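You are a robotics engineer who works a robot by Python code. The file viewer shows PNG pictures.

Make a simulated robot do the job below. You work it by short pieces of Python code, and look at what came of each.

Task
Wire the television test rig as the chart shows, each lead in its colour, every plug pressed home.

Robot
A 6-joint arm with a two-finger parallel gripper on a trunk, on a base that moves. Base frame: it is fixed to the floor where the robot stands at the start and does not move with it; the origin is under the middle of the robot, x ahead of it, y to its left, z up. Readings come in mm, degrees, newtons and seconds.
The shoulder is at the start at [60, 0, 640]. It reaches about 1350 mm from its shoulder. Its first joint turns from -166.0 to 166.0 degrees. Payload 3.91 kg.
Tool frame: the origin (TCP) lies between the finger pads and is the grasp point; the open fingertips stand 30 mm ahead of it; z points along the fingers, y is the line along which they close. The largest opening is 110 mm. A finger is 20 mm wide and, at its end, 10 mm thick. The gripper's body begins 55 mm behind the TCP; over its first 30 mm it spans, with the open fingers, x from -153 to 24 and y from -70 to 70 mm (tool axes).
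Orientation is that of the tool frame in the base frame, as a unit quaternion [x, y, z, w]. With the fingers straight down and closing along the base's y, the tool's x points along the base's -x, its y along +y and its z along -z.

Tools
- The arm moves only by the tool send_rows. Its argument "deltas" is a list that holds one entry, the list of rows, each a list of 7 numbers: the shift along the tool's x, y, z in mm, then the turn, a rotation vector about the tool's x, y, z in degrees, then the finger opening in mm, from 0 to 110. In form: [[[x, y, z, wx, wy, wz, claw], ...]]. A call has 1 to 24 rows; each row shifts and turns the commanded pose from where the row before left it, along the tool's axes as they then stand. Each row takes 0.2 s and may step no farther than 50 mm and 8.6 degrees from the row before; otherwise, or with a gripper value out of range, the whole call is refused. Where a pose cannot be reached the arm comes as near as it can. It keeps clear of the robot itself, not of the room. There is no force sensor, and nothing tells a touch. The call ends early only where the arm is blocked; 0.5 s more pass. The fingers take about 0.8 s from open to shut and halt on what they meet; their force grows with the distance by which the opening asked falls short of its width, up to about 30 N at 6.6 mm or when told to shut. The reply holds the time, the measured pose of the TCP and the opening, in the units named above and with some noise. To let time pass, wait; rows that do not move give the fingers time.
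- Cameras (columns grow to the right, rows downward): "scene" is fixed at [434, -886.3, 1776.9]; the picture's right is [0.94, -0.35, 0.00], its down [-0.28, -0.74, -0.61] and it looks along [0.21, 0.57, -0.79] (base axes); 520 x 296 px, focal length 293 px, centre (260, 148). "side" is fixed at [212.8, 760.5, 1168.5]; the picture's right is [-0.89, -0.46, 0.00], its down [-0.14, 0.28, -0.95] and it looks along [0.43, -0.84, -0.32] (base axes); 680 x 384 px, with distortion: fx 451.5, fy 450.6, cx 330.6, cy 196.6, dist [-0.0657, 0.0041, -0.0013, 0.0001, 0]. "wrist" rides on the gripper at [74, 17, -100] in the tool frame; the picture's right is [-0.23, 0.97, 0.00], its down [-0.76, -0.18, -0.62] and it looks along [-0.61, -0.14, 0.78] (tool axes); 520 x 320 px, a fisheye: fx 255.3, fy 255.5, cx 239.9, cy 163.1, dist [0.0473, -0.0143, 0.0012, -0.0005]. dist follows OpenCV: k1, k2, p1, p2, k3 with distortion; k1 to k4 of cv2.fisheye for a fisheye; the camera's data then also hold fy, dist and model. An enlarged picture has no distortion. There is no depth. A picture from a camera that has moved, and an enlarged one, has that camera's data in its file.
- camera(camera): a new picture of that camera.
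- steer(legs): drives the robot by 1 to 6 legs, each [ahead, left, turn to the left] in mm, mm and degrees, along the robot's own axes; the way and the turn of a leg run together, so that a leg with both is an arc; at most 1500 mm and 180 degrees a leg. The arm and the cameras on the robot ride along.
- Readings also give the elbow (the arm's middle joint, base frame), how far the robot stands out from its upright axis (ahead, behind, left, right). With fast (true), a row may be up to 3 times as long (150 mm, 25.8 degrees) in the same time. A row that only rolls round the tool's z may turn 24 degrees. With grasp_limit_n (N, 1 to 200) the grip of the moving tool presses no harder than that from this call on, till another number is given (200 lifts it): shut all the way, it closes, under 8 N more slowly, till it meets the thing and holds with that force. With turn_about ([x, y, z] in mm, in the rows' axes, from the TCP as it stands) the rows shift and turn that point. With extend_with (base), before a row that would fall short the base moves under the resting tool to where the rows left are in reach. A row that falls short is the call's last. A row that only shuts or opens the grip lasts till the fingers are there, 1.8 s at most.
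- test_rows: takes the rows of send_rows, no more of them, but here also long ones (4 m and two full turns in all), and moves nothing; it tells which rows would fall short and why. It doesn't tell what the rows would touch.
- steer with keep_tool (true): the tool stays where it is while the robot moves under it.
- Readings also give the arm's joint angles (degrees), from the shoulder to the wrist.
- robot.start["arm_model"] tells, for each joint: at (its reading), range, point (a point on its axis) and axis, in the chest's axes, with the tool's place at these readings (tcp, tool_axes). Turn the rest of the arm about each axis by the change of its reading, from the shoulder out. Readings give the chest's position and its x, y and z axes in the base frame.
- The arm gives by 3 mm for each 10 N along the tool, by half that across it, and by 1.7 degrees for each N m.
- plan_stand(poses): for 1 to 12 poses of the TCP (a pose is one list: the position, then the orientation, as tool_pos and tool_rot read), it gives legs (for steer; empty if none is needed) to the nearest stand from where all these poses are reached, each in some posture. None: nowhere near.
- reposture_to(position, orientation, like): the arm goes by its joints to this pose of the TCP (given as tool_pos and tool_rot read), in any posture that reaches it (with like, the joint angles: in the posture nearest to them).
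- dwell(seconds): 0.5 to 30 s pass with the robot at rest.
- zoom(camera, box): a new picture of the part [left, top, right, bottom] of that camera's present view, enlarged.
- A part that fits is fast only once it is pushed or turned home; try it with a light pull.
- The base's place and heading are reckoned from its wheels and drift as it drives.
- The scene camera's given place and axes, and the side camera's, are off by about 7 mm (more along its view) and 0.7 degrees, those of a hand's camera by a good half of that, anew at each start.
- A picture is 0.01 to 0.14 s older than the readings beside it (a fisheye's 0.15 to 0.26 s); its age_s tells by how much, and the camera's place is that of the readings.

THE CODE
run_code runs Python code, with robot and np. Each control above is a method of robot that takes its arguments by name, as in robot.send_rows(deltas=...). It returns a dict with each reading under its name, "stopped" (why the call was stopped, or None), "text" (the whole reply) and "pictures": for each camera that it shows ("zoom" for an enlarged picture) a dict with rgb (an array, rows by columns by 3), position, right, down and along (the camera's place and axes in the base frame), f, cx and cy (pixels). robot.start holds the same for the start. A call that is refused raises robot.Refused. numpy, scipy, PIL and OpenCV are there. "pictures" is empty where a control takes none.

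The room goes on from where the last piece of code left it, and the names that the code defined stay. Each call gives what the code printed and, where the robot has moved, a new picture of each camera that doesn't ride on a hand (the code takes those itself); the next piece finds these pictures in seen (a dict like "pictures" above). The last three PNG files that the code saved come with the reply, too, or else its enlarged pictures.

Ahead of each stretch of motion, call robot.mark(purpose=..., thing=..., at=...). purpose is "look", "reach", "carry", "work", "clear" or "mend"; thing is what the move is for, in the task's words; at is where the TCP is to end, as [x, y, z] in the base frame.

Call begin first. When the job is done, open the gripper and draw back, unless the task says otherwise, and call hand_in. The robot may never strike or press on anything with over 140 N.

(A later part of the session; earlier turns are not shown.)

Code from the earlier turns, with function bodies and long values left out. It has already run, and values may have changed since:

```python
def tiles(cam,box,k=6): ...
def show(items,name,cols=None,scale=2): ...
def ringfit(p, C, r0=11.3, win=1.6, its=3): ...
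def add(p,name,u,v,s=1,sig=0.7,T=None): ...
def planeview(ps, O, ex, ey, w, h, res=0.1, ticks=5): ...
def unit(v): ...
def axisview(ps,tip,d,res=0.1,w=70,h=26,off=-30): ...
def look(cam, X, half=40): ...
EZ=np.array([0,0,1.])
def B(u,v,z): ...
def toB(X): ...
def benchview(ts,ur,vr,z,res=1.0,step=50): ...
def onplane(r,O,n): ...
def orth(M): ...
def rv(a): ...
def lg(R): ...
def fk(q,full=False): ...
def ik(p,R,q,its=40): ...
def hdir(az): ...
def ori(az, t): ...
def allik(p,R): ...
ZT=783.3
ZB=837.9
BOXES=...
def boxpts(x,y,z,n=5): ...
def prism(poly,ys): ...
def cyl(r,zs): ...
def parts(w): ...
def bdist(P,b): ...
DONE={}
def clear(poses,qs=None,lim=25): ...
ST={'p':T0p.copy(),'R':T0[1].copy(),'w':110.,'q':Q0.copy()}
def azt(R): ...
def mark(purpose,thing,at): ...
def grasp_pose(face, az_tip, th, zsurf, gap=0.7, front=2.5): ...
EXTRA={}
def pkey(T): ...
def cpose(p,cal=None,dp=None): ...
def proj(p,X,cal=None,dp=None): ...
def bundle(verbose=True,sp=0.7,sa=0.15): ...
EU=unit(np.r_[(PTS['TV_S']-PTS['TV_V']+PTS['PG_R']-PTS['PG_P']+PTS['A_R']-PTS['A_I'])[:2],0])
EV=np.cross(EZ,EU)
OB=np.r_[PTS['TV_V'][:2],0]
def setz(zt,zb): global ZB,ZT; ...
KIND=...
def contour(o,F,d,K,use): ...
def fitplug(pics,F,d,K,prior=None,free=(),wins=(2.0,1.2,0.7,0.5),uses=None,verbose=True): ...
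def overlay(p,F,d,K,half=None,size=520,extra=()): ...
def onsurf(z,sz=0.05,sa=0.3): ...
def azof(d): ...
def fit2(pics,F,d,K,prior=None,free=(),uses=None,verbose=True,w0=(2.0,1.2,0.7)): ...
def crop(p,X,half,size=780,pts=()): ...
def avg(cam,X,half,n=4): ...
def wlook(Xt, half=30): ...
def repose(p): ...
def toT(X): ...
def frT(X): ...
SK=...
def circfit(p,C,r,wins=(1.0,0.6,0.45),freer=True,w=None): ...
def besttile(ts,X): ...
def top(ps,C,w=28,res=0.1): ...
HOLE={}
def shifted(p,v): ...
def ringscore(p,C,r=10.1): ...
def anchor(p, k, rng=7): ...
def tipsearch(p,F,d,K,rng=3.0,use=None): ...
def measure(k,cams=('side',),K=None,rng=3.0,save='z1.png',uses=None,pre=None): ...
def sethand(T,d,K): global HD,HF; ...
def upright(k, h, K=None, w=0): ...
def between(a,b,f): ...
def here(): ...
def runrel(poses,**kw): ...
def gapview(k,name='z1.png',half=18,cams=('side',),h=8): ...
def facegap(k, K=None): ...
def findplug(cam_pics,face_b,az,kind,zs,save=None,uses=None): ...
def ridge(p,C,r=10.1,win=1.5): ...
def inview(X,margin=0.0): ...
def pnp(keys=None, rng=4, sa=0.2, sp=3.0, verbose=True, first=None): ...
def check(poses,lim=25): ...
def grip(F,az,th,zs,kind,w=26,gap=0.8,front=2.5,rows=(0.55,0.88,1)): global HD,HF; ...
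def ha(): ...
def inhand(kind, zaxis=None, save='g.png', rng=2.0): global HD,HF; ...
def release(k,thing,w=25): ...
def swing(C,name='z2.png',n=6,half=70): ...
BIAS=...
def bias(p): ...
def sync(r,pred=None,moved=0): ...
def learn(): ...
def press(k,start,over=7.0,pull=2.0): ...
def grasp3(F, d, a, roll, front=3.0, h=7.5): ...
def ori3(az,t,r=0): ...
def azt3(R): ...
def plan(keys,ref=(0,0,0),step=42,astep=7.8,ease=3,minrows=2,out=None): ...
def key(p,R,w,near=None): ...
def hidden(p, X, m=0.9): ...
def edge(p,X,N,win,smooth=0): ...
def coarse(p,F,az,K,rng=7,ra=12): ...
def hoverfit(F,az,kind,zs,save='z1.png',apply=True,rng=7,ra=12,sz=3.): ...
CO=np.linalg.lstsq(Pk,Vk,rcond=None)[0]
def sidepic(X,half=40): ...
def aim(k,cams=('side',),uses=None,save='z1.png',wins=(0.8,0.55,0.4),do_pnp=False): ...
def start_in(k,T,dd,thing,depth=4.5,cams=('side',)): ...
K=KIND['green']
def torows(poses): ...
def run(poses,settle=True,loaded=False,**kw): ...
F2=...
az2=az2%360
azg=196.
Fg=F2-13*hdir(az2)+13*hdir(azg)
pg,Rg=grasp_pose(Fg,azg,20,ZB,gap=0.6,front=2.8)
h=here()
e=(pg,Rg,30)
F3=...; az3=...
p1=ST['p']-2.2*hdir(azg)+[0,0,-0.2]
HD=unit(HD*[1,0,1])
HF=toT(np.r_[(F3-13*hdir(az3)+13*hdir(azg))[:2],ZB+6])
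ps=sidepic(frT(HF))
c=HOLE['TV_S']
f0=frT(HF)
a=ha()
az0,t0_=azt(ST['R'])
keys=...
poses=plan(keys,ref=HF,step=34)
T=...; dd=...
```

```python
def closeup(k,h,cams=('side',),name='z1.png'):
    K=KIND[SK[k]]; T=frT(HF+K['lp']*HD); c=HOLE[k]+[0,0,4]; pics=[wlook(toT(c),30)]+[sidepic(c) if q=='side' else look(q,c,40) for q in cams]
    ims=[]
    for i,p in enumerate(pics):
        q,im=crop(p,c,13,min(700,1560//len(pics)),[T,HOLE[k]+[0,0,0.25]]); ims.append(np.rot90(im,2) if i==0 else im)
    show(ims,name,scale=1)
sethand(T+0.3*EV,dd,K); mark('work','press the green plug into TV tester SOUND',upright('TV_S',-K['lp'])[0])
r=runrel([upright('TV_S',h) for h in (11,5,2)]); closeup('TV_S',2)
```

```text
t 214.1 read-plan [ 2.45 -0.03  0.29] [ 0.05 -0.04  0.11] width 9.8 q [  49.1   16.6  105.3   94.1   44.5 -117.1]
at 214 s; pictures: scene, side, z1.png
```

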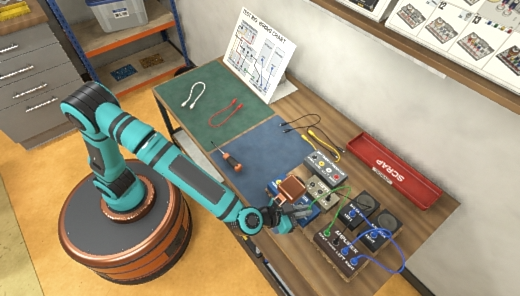

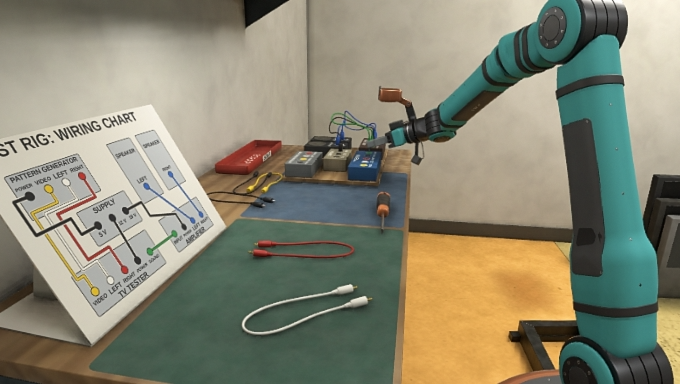

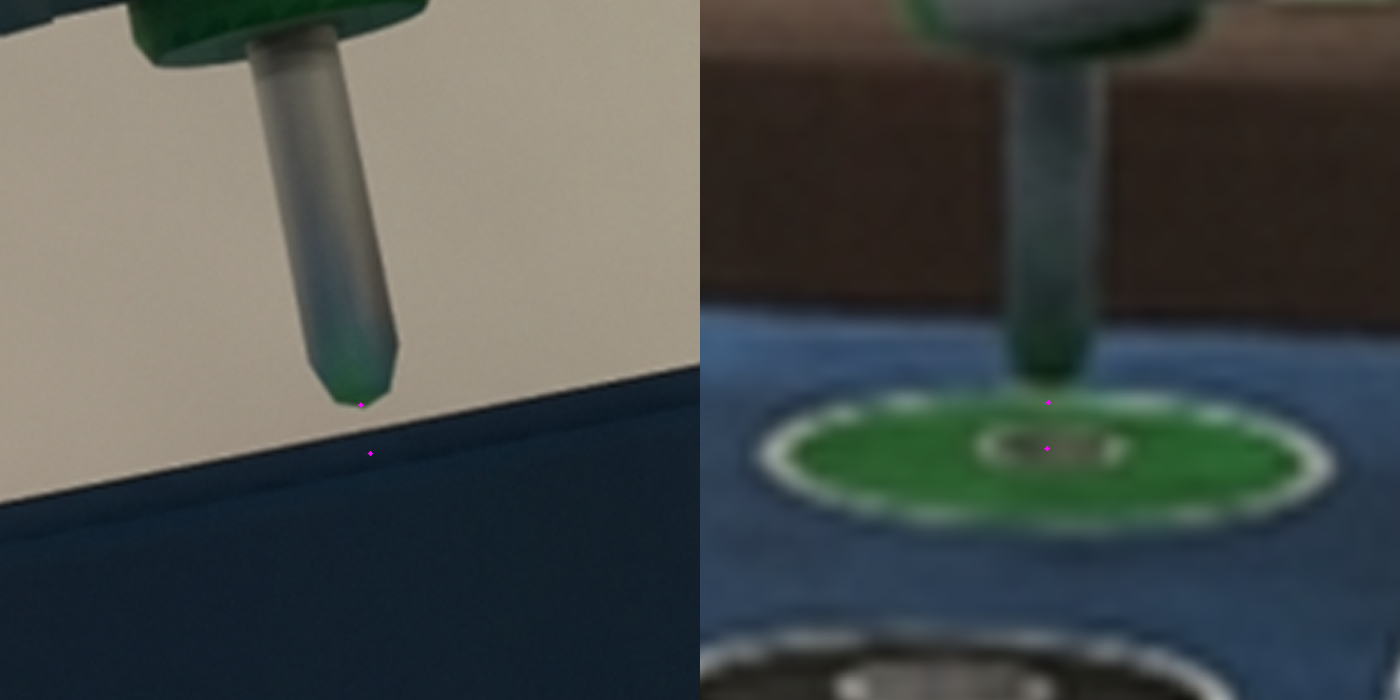

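```python
def standing(keys,name='z1.png'):
    ims=[]
    for k in keys:
        K_=KIND[SK[k]]; c=HOLE[k]; p=wlook(toT(c+[0,0,14]),22); o,_=cpose(p); n=unit(np.cross(EZ,c-o))
        Fq,dq,_=fitplug([p],c,-EZ,K_,lambda F_,d_:np.r_[np.degrees(d_[:2])/0.3,(F_-c)[2]/0.05,(F_-c)@np.cross(n,EZ)/0.05],wins=(1.8,1.0,0.6),uses=[{'pin':0,'tip':0,'rim':0,'bs':(-20,-6)}],verbose=False)
        print(' ',k,'seen off by',round((Fq-c)@n,2),'along',toB(OB+n)[:2],'dist',np.linalg.norm(c-o).round()); ims.append(np.rot90(overlay(p,Fq,dq,K_),2))
    show(ims,name,scale=1)
standing(['S19','SP_L','A_I'])
pc=look('scene',HOLE['TV_S'],40); show([crop(pc,HOLE['TV_S']+[0,0,15],30,800,[frT(HF-36*HD),frT(HF-26*HD)]+[frT([x,-4.9-10,30]) for x in(-10,10)])[1]],'z2.png',scale=1)
```

```text
S19 seen off by 1.23 along [-0.96  0.28] dist 238.0
  SP_L seen off by 0.93 along [-0.85  0.53] dist 297.0
  A_I seen off by 0.92 along [-0.68  0.74] dist 203.0
at 214 s; pictures: z1.png, z2.png
```

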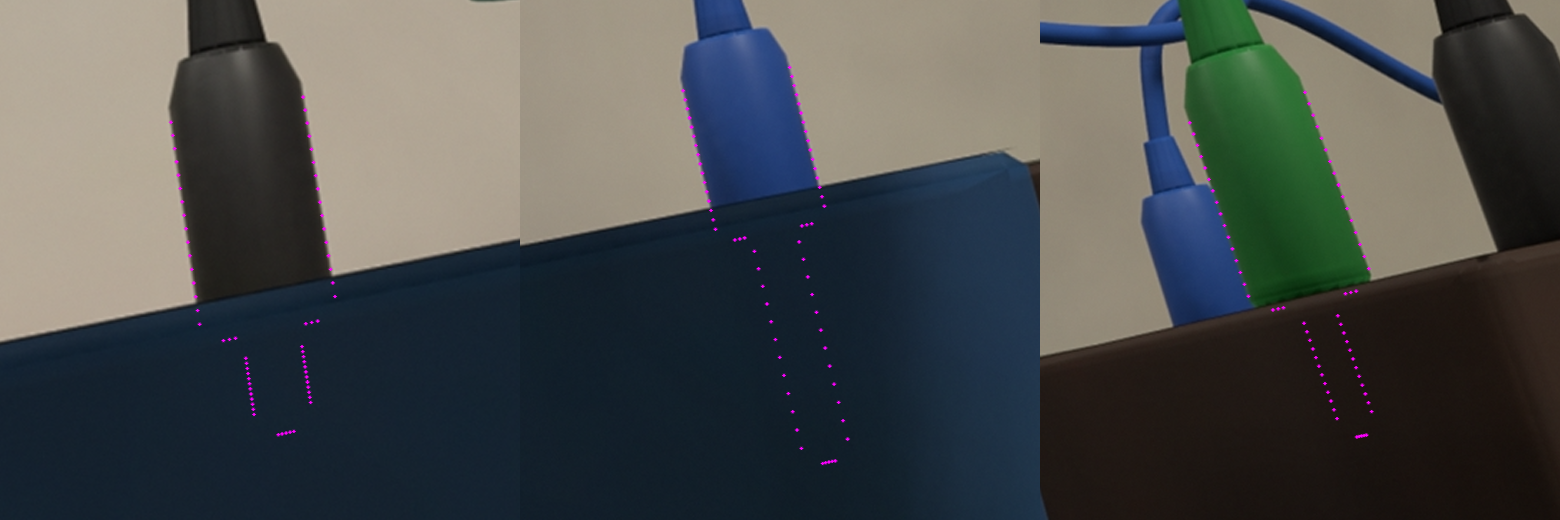

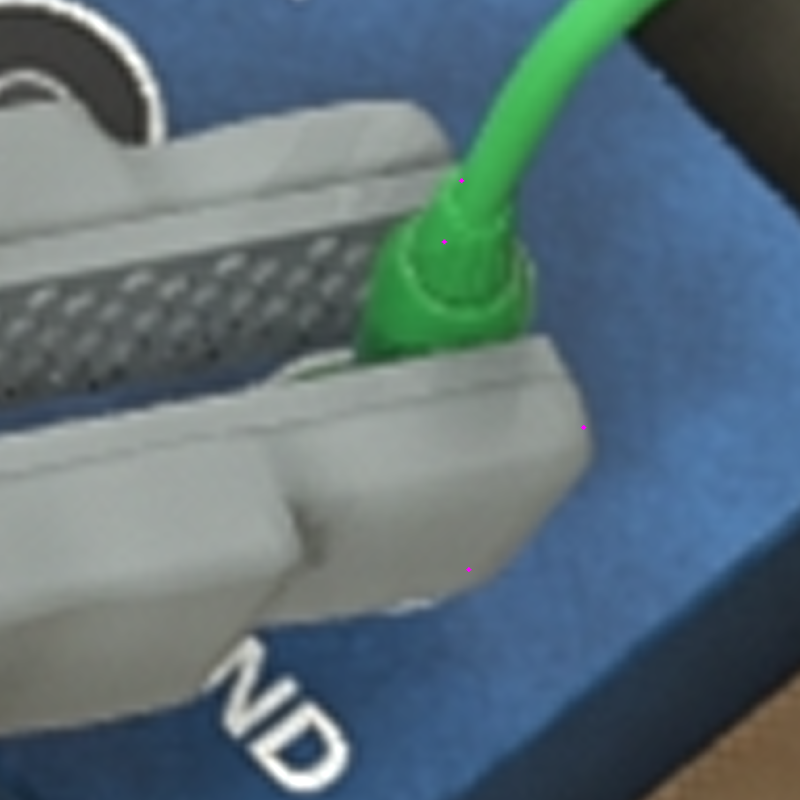

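```python
ST['p']=ST['p']+1.15*EU+0.15*EV+[0,0,0.2]
r=runrel([upright('TV_S',h) for h in (1.5,0.5,-1.5,-5)]); gapview('TV_S',half=15,h=5); facegap('TV_S');
```

```text
t 215.7 read-plan [ 0.6  -0.32  1.32] [ 0.07 -0.17  0.17] width 9.8 q [  49.1   16.7  105.9   94.9   44.6 -118.1]
  slip along plug [-0.05 -0.02 -0.   -0.02 -0.01 -0.03]
at 216 s; pictures: scene, side, z1.png
```

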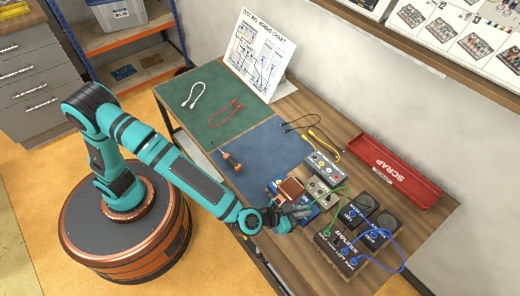

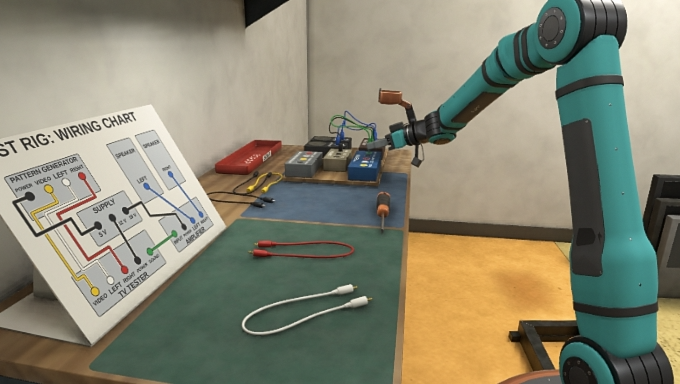

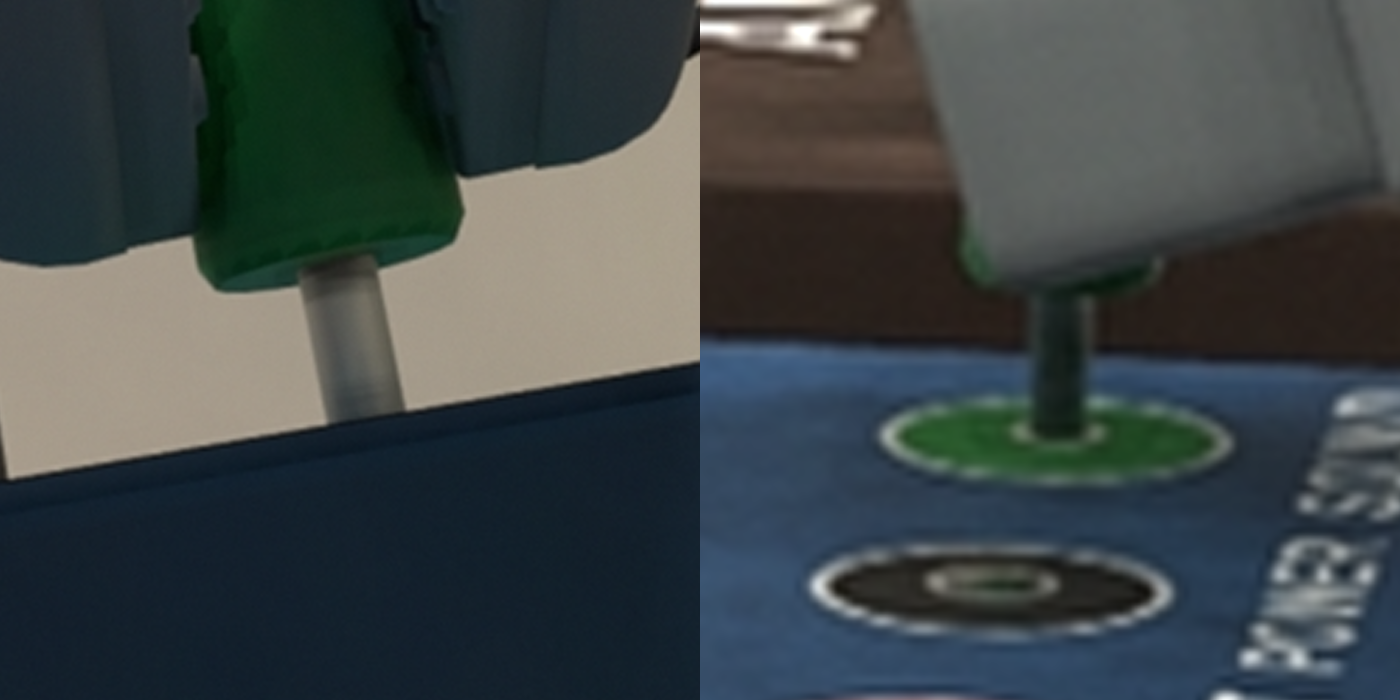

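```python
import inspect
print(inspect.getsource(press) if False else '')
r=press('TV_S',-5,over=6.0)
gapview('TV_S',half=14,h=5)
print(ST['p'],ST['w'],ST.get('width'))
```

```text
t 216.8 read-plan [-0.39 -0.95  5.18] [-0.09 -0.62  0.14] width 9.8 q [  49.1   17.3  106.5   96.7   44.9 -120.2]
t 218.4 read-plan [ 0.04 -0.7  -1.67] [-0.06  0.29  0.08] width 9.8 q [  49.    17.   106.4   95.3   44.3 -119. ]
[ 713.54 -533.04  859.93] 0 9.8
at 218 s; pictures: scene, side, z1.png
```

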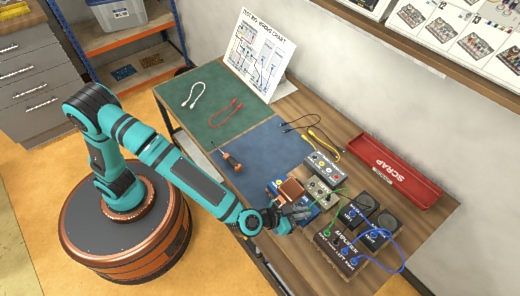

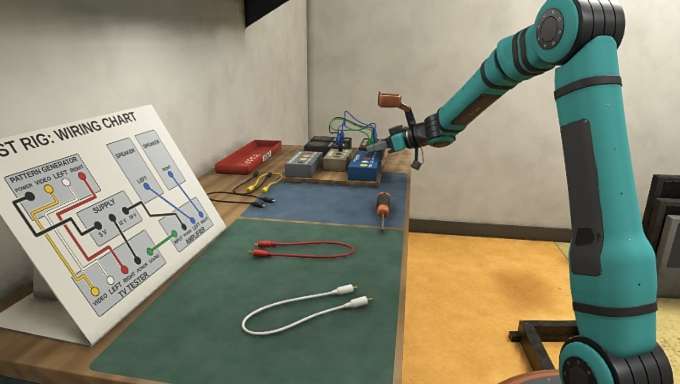

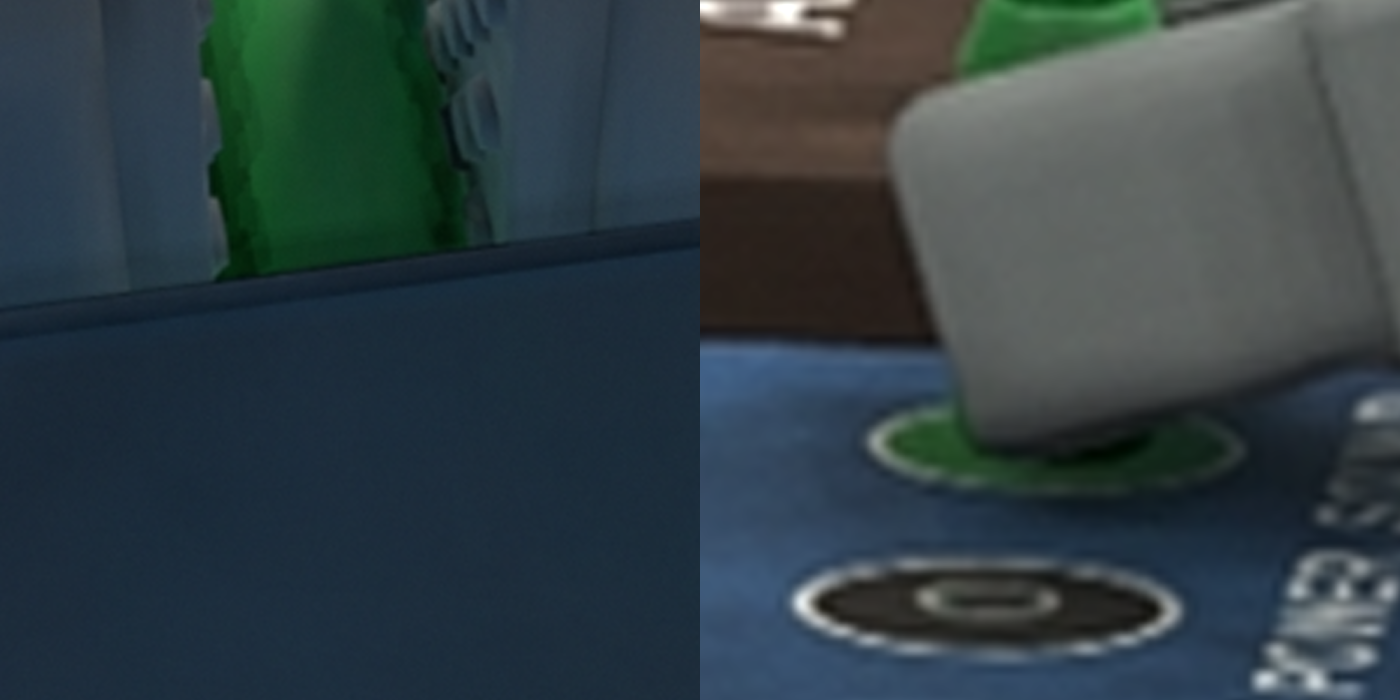

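```python
import types
g=globals()
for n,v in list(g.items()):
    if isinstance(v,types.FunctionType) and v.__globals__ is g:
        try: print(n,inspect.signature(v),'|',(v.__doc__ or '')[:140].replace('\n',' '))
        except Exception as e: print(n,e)
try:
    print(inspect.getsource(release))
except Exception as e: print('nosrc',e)
print(KIND); print(DONE); print(HF,HD)
print({k:np.round(toB(HOLE[k]),1).tolist() for k in HOLE})
look('scene',HOLE['TV_S']+[0,0,10],30)
```

```text
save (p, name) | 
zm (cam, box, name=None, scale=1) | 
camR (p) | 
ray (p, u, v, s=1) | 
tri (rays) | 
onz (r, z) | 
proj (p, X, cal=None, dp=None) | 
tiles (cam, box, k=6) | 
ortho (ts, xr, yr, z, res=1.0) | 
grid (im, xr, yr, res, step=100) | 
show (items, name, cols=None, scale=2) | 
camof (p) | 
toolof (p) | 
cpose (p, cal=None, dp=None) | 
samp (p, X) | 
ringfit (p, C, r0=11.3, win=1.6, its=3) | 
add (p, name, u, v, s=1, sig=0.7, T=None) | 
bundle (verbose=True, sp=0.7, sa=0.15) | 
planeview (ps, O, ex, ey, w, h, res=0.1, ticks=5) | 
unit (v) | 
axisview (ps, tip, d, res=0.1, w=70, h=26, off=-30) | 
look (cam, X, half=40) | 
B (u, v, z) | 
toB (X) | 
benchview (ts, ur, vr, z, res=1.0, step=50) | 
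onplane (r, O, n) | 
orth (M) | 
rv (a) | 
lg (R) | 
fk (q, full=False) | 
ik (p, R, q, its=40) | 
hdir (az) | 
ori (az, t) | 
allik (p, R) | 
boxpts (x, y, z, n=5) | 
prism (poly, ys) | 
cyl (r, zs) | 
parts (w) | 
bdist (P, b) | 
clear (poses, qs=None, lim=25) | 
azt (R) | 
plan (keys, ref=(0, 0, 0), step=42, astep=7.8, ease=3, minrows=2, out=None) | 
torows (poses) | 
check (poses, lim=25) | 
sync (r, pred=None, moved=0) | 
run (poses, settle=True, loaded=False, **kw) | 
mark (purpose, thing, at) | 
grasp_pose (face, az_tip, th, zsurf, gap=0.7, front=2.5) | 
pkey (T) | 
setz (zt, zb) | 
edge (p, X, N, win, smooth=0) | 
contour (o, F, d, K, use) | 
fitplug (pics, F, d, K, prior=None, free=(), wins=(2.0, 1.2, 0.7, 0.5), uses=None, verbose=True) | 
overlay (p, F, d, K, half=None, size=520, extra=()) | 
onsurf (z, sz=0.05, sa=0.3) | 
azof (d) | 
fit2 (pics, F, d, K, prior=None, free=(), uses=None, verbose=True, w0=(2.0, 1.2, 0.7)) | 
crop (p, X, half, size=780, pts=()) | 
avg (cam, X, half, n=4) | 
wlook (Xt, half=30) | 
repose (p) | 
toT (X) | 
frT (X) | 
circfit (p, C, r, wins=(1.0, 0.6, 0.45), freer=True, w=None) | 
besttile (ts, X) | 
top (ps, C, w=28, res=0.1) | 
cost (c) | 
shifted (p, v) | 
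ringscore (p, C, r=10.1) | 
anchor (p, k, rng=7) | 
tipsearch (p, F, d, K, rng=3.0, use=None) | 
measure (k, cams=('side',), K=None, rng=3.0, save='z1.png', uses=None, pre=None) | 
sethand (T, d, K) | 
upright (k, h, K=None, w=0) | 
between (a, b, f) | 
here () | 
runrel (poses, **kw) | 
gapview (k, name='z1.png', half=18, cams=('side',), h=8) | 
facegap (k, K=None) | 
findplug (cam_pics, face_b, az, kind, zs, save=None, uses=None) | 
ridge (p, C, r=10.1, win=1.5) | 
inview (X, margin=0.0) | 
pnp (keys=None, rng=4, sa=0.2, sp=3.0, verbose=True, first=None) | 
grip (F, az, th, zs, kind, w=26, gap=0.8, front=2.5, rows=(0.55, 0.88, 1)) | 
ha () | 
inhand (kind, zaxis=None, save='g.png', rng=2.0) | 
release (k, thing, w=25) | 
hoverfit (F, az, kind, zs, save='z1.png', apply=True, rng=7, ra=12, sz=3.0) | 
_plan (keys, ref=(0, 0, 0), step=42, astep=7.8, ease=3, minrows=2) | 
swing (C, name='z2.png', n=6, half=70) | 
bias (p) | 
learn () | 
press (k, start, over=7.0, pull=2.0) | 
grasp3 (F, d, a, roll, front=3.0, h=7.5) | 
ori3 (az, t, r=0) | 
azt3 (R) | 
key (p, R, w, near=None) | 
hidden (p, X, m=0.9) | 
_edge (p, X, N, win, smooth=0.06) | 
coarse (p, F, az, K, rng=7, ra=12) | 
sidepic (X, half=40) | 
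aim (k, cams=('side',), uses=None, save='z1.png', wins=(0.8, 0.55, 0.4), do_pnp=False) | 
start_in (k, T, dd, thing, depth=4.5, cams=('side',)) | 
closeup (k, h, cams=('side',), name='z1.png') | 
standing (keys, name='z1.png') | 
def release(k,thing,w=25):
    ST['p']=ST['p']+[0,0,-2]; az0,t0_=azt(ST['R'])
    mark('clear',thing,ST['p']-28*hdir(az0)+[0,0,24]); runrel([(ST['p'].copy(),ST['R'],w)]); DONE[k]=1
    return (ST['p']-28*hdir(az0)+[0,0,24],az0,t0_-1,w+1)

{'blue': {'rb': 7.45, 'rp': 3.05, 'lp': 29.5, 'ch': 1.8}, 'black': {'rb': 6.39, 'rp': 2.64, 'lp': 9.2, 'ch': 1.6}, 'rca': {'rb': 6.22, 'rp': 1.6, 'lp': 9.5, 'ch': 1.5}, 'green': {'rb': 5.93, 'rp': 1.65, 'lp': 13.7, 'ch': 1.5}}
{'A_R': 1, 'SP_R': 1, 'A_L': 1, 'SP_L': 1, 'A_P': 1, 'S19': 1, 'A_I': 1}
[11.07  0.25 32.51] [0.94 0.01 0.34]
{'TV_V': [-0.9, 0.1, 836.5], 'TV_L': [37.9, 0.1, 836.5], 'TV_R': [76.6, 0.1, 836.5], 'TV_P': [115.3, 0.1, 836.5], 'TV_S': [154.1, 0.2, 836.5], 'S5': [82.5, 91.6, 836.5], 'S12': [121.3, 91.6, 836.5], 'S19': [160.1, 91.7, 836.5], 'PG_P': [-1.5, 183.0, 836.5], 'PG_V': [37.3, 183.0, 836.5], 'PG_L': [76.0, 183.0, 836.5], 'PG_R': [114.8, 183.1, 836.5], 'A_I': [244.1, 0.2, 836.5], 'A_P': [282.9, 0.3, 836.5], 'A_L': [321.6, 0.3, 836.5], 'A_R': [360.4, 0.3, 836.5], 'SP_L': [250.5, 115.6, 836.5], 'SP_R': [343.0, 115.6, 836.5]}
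at 218 s; pictures: 1052_zoom.png
```

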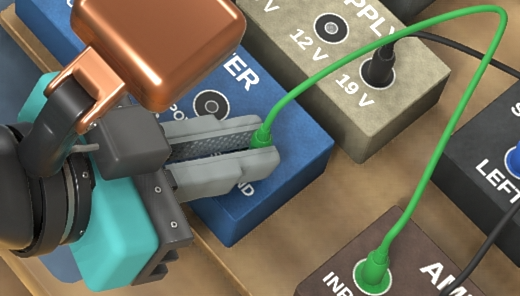

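```python
print(BOXES); print(EXTRA); print(BIAS); print(EU,EV,OB)
ts=tiles('scene',[255,100,400,235])
im=benchview(ts,(-330,260),(-120,440),ZT+5,res=0.5)
show([im],'z1.png',scale=1)
```

```text
{'TV': (-22, 175, -37, 41, 0, 836.5), 'SUP': (57, 185, 58, 127, 0, 836.5), 'PG': (-22, 135, 144, 222, 0, 836.5), 'AMP': (222, 379, -37, 41, 0, 836.5), 'SPL': (213, 286, 85, 222, 0, 839.5), 'SPR': (304, 378, 85, 222, 0, 839.5), 'board': (-34, 388, -44, 230, 0, 796), 'table': (-845, 458, -133, 490, 700, 781.5), 'tray': (20, 395, 350, 470, 0, 822), 'chart': (-810, -372, 255, 450, 0, 1090), 'shelf': (-900, 500, 270, 490, 1300, 1700), 'wall': (-2000, 2000, 490, 600, 0, 2500), 'driver': (-365, -155, -85, -50, 0, 816)}
{}
[((150, 10, 880), (2.3, 1.0, -1.0)), ((320, 120, 895), (5.0, 0.4, -1.2)), ((360, -20, 890), (4.3, -0.3, -0.8)), ((-590, 120, 830), (-0.3, -0.2, -0.8)), ((-270, 140, 830), (0, 1, -0.5)), ((np.float64(317.8663482475161), np.float64(-22.756459497607427), np.float64(898.2089364229683)), (np.float64(4.20011121005609), np.float64(0.8636658502188982), np.float64(-1.3144053617364762))), ((np.float64(227.22517450346157), np.float64(108.54567043329219), np.float64(901.4143623312538)), (np.float64(4.768264637356523), np.float64(0.9790742224125981), np.float64(-0.624135629217335))), ((np.float64(280.73228234239116), np.float64(-26.854289102841506), np.float64(879.1832432569759)), (np.float64(3.601942744711147), np.float64(1.5168325476696194), np.float64(-1.912853438850334))), ((np.float64(79.26202061387076), np.float64(-29.027881030331713), np.float64(894.4342968073705)), (np.float64(2.0037970671482435), np.float64(0.5773431310940063), np.float64(-2.087084970222236))), ((np.float64(132.56062488774194), np.float64(90.39550653141383), np.float64(881.5660596403986)), (np.float64(3.9073099188858618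), np.float64(0.8421467810483925), np.float64(-1.733529747033458))), ((np.float64(251.67311002689416), np.float64(-26.061502247097863), np.float64(879.9212467302924)), (np.float64(2.9895127873595646), np.float64(1.078937623238566), np.float64(-1.3829893559228594))), ((np.float64(49.66716653608322), np.float64(26.962181963067465), np.float64(894.9914372352998)), (np.float64(1.470858230843829), np.float64(0.6402885685093913), np.float64(-1.9608853268964594))), ((np.float64(144.07302981016775), np.float64(-25.809149126540124), np.float64(888.3623839589774)), (np.float64(2.5840656823256514), np.float64(0.9460100189494366), np.float64(-1.2130337941450762)))]
[ 0.29 -0.96  0.  ] [ 0.96  0.29 -0.  ] [ 695.51 -386.08    0.  ]
at 218 s; pictures: z1.png
```

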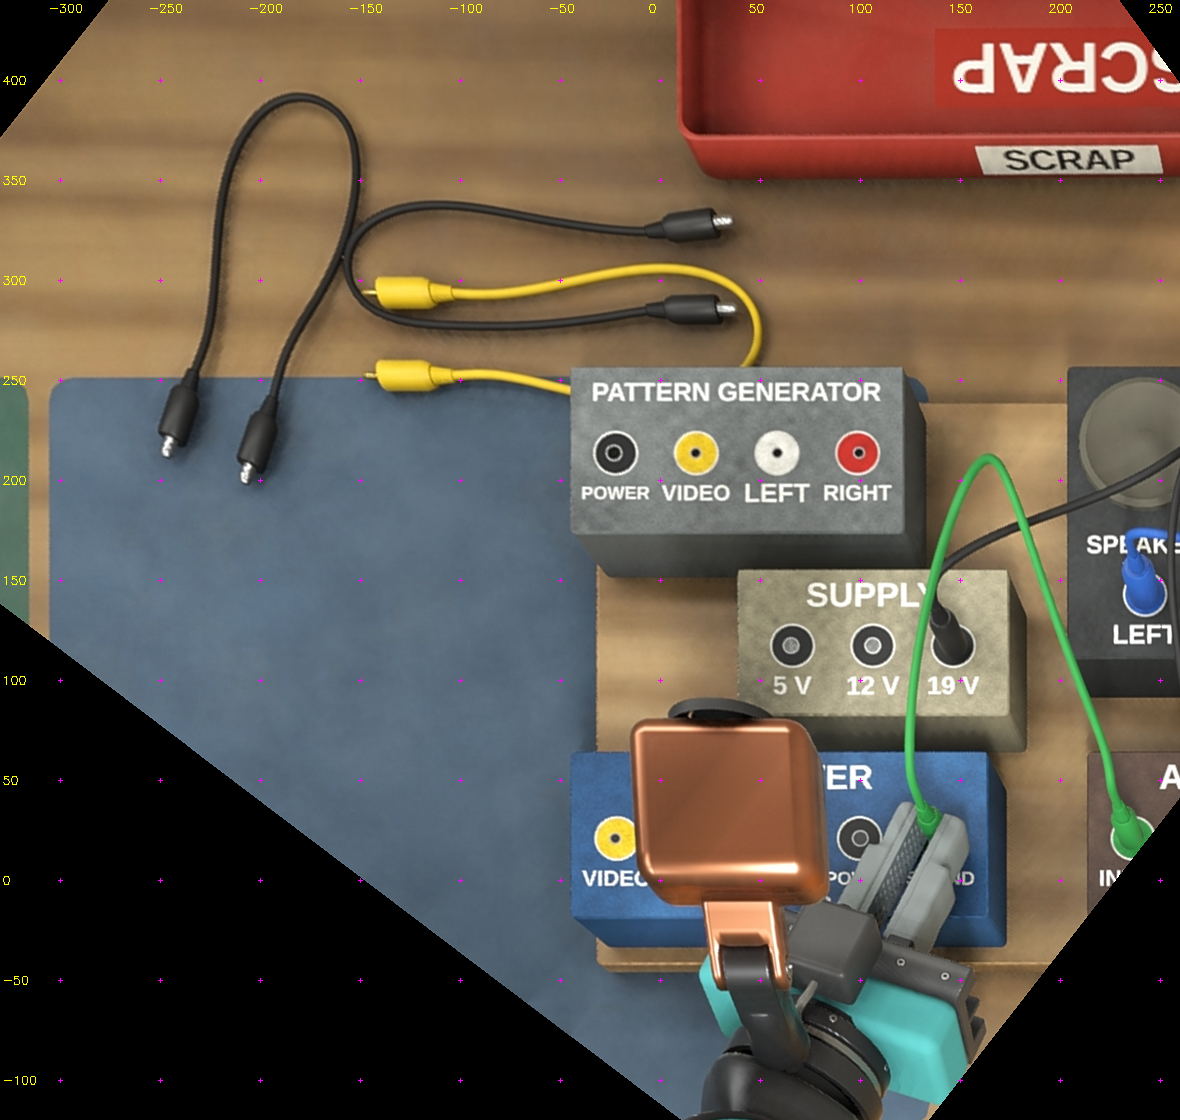

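```python
ZM=ZT+2.0
try: print('mat',[ (n,globals()[n]) for n in ('zs','zm_','zmat') if n in globals()])
except Exception as e: print(e)
X=B(-240,232,ZT+7)
pics=[look('scene',X,40),sidepic(X,40)]
F,d=findplug(pics,(-244,222),-105,'black',ZT+1.0,save='z1.png')
print(CO)
```

```text
mat []
fit: n 83 median 0.89 sd [0.18 0.11 0.07 0.41 0.42] {}
plug at [-241.93  222.82  788.32] az -107.9 pitch 0.4
[[ 0.25  0.04  0.24]
 [ 0.    0.   -0.  ]
 [-0.    0.   -0.  ]]
at 218 s; pictures: z1.png
```

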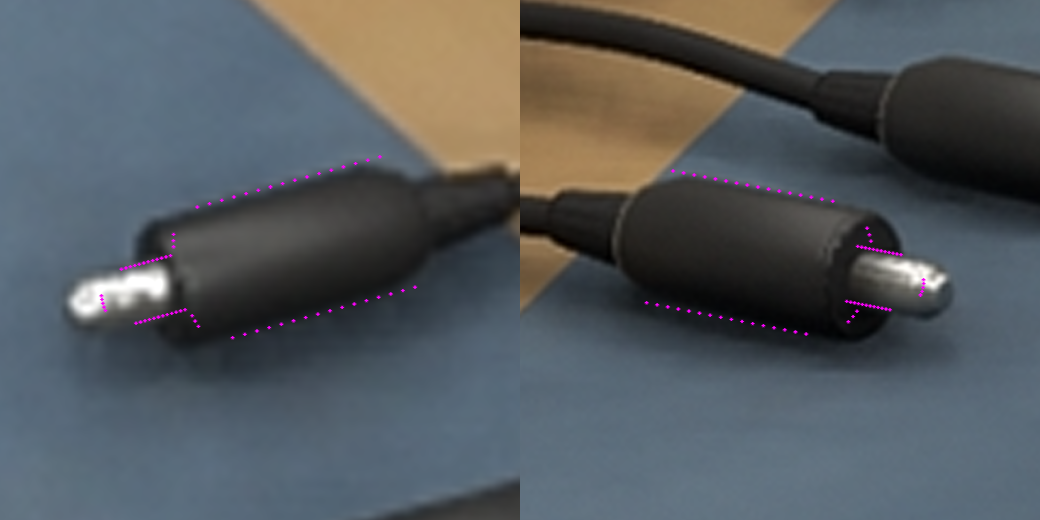

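```python
zs=ZT+0.2; F=B(-242.9,219.9,zs+6.39); az=252.0; th=28
pg,Rg=grasp_pose(F,az,th,zs,gap=0.6,front=4.0)
k0=release('TV_S','green lead',w=21)
keys=[k0,(B(95,-75,945),72,55,28),(B(-60,40,960),72,15,34),(pg+[0,0,62]-12*hdir(az)*-1,72,-24,34),(pg+[0,0,24],72,-th,34)]
poses=plan(keys,ease=3,out=4)
if check(poses):
    mark('reach','black lead (supply 12 V to TV tester power)',pg)
    r=run(poses)
    F,az=hoverfit(F,az,'black',zs,apply=False,sz=0.5)
    X=HOLE['TV_S']+[0,0,10]
    show([crop(look(c,X,40),X,30,520)[1] for c in ('scene','side')],'z2.png',scale=1)
```

```text
t 219.8 read-plan [-0.04  0.14  2.03] [-0.22 -0.15  0.12] width 20.7 q [  49.    17.   106.3   95.8   44.5 -119.4]
rows 19 max step 40.9 7.5 | q min [   6.    5.   71.   -3.   44. -118.] max [ 51.  33. 107.  94. 103.  -5.] end [  6.  33.  71.  -3. 103.  -5.] dq [ 5.  4.  3. 15.  7. 14.] 
near: {('tips', 'TV'): (9.3, 0), ('tips', 'plug TV_S'): (3.0, 0), ('fing', 'TV'): (16.6, 0), ('fing', 'plug TV_S'): (22.2, 0), ('tips', 'table'): (24.8, 18)}
t 225.0 read-plan [1.22 0.59 2.15] [-0.36 -0.36  0.1 ] width 33.7 q [  5.9  32.4  71.7  -2.5 103.1  -4.6]
fit: n 45 median 1.0 sd [0.11 0.04 0.39 0.55 1.03] {}
plug at [-243.37  219.68  786.8 ] az -107.2 pitch 0.6 hand is higher than thought by 1.41
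at 225 s; pictures: scene, side, z1.png, z2.png
```

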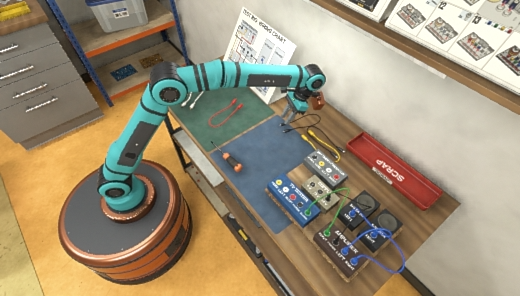

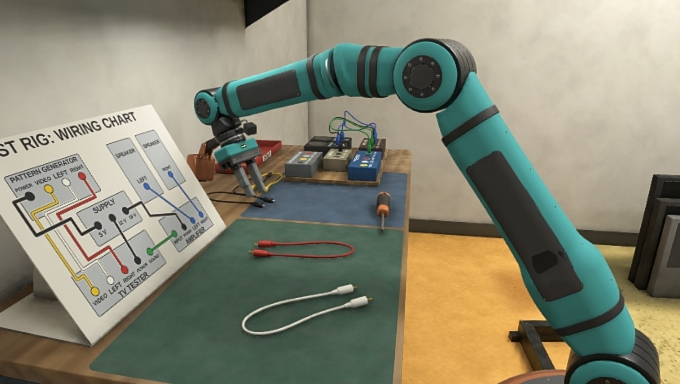

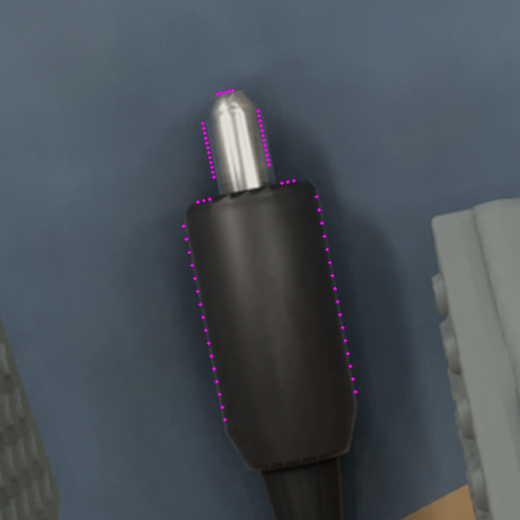

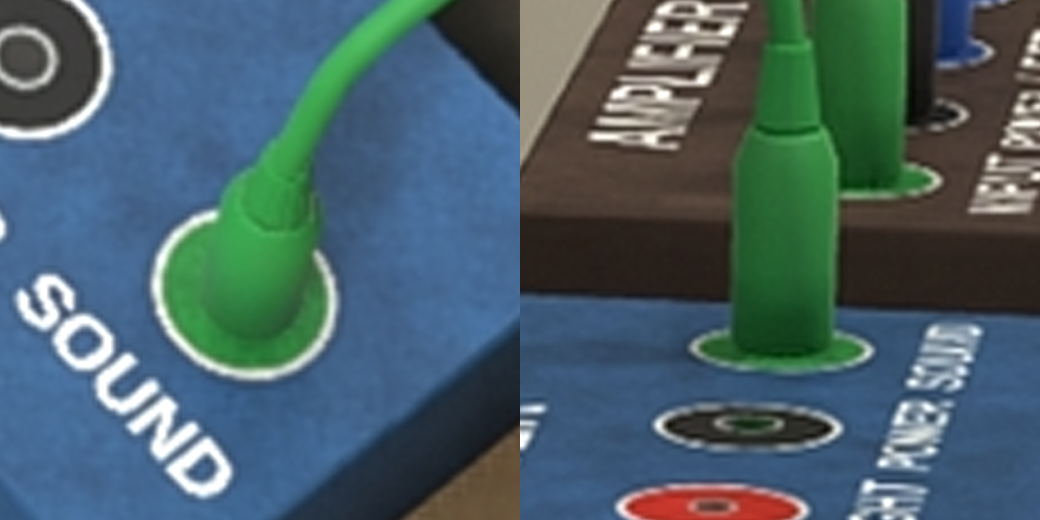

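```python
for i in range(2): F1_,az1=hoverfit(F,az,'black',zs,apply=False,sz=3)
def tipview(cam='side',half=32,name='z2.png'):
    w=ST['width']/2; P=[frT([x,s*(w+y),30]) for x in(-10,10) for s in(-1,1) for y in (0,10)]
    c=frT([0,0,34]); p=sidepic(c,45) if cam=='side' else look(cam,c,45)
    show([crop(p,c,half,780,P)[1]],name,scale=1)
tipview()
print(toB(ST['p']),toB(ST['pm']))
```

```text
fit: n 45 median 0.37 sd [0.11 0.04 0.37 0.53 1.05] {}
plug at [-243.27  219.56  782.07] az -108.0 pitch -0.8 hand is higher than thought by 5.87
fit: n 45 median 0.26 sd [0.1  0.04 0.36 0.52 1.01] {}
plug at [-243.3   219.47  781.84] az -108.2 pitch 0.1 hand is higher than thought by 6.26
[-233.42  246.06  839.54] [-233.37  246.09  839.64]
at 225 s; pictures: z1.png, z2.png
```

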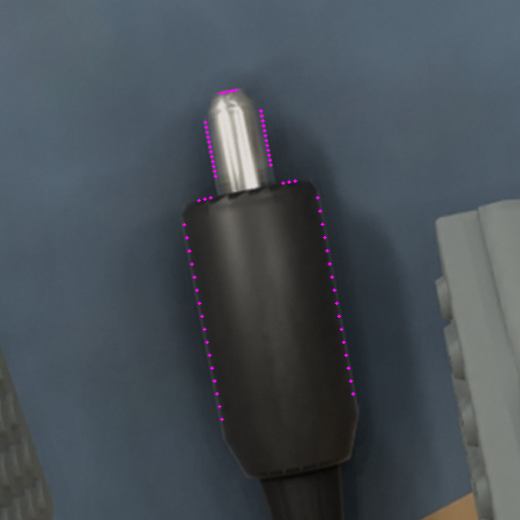

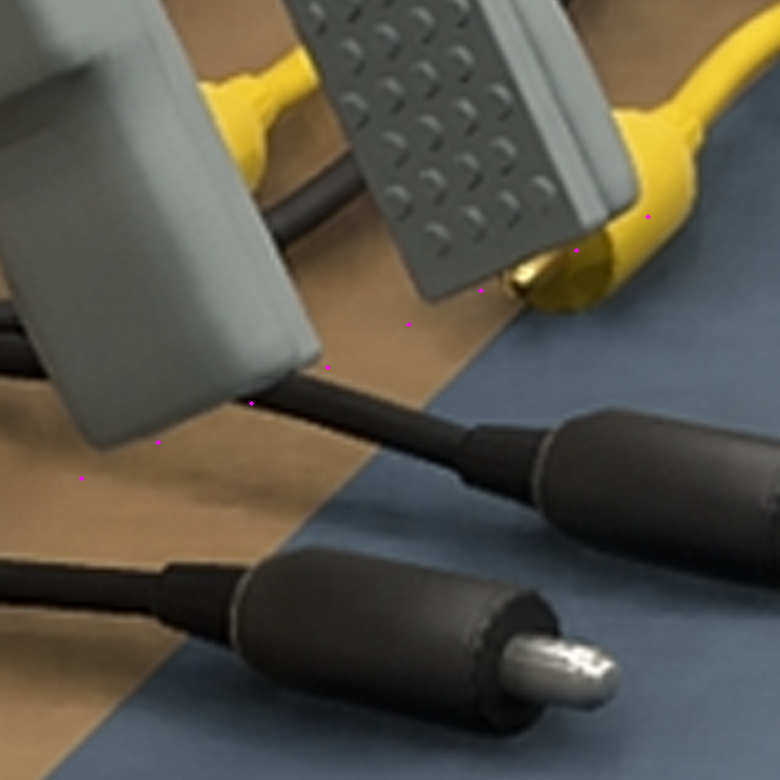

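```python
ST['p']=ST['p']+[0,0,1.3]; F=B(-243.35,219.6,zs+6.39); az=252.4
r=grip(F,az,th,zs,'black',w=24,front=4.0,gap=0.6)
inhand('black',zs+6.39)
tipview()
```

```text
rows 4 max step 15.1 0.4 | q min [  6.  33.  73.  -2. 101.  -5.] max [  6.  33.  74.  -2. 102.  -5.] end [  6.  33.  74.  -2. 101.  -5.] dq [0. 0. 1. 0. 1. 0.] 
near: {('tips', 'table'): (0.8, 2)}
t 227.0 read-plan [ 0.93  0.48 -0.77] [ 0.18 -0.08 -0.13] width 11.5 q [  5.8  32.9  73.8  -2.3 100.8  -4.9]
hand [11.84  0.   35.06] 62.000000000000014
  in hand [11.62  0.   34.94] rim [-0.28 -0.15 -0.5  -0.42 -0.22 -0.16]
at 227 s; pictures: scene, side, g.png, z2.png
```

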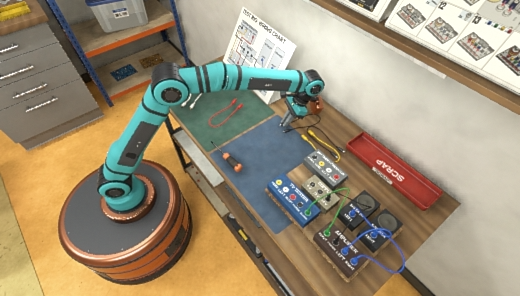

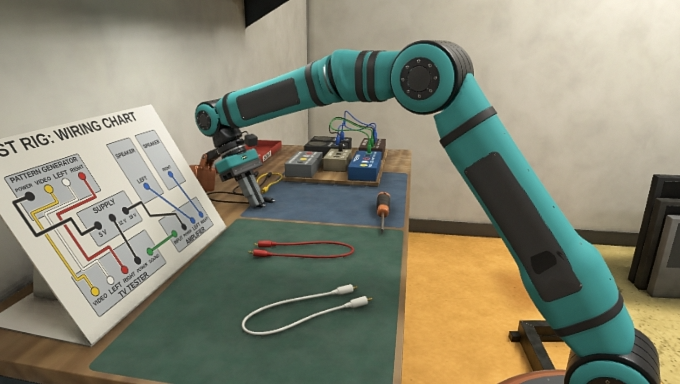

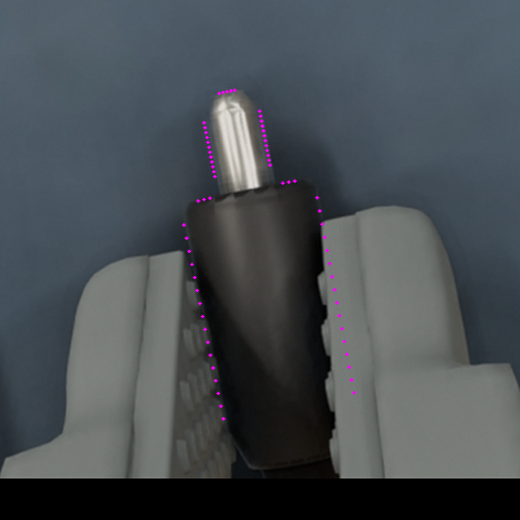

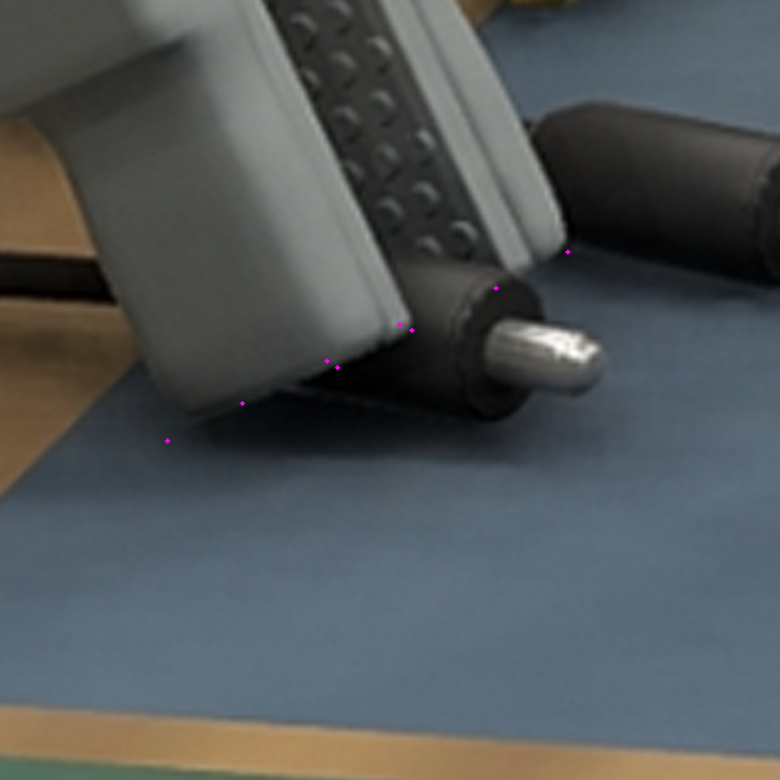

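```python
K=KIND['black']; tl=ha()
keys=[(B(-244,222,825),72.4,-26,0),(B(-246,232,945),72.5,3,0),(B(-232,185,1085),73,44,0),(B(-195,75,1132),73,59,0),(B(-160,-37,1134),73,tl,0)]
poses=plan(keys,ref=HF,ease=3,out=7)
if check(poses):
    mark('carry','black lead (supply 12 V to TV tester power)',upright('S12',18)[0]*0+HOLE['S12']+[0,0,28]-ori(73,tl)@HF)
    r=run(poses)
    swing(B(-147,3,870),n=6,half=80)
```

```text
rows 21 max step 39.6 7.4 | q min [  6. -17.  71.  -2.  36. -57.] max [ 35.  33. 108.  48. 102.  -5.] end [ 35. -17. 108.  48.  43. -57.] dq [4. 4. 4. 7. 7. 8.] 
near: {('tips', 'table'): (14.0, 0)}
t 232.5 read-plan [-0.53  0.34  0.06] [-0.03  0.04  0.19] width 11.4 q [ 35.2 -16.4 107.6  48.2  43.  -57.7]
at 235 s; pictures: scene, side, z2.png
```

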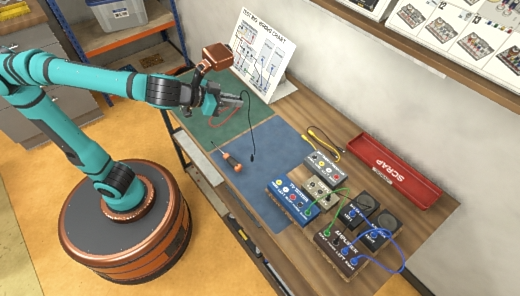

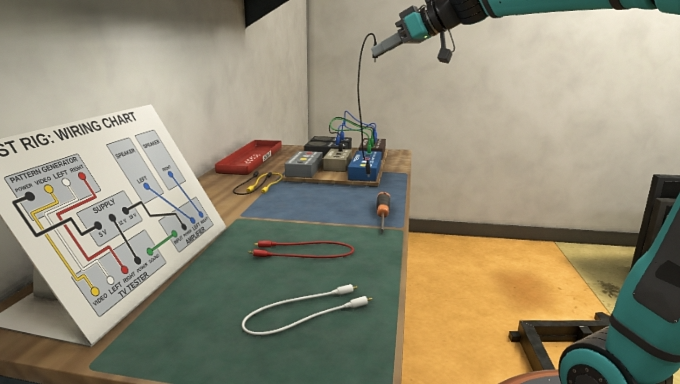

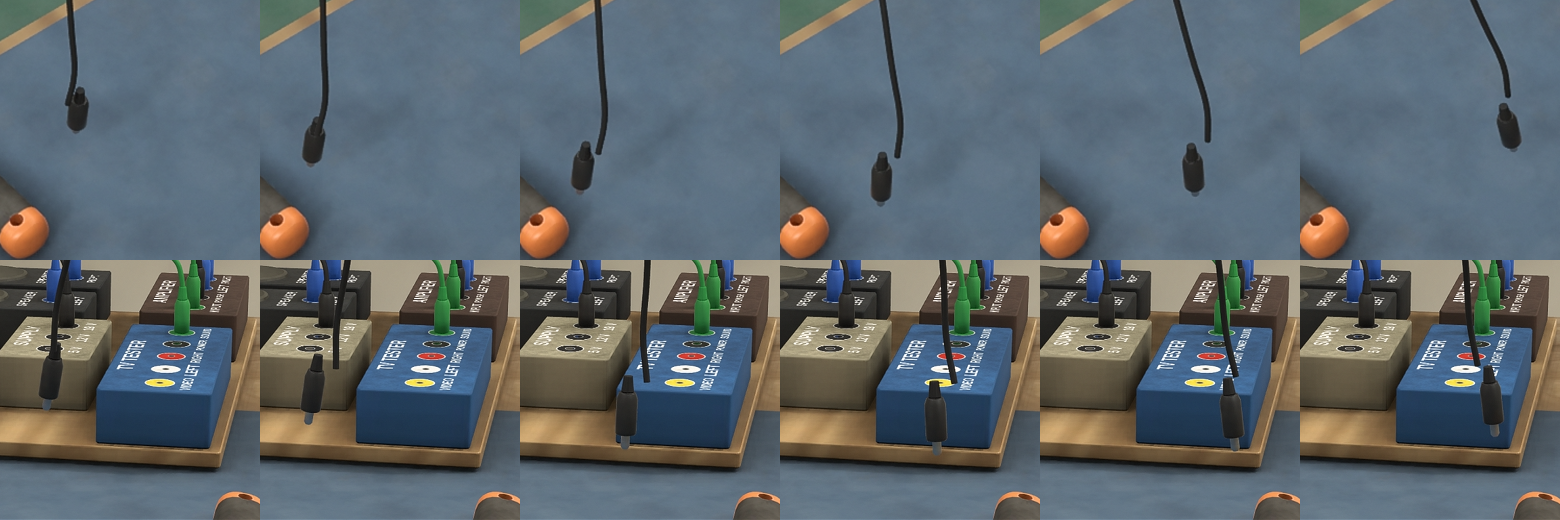

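```python
r=robot.dwell(seconds=3.0)
swing(B(-147,3,870),n=6,half=80)
```

```text
at 243 s; pictures: scene, side, z2.png
```

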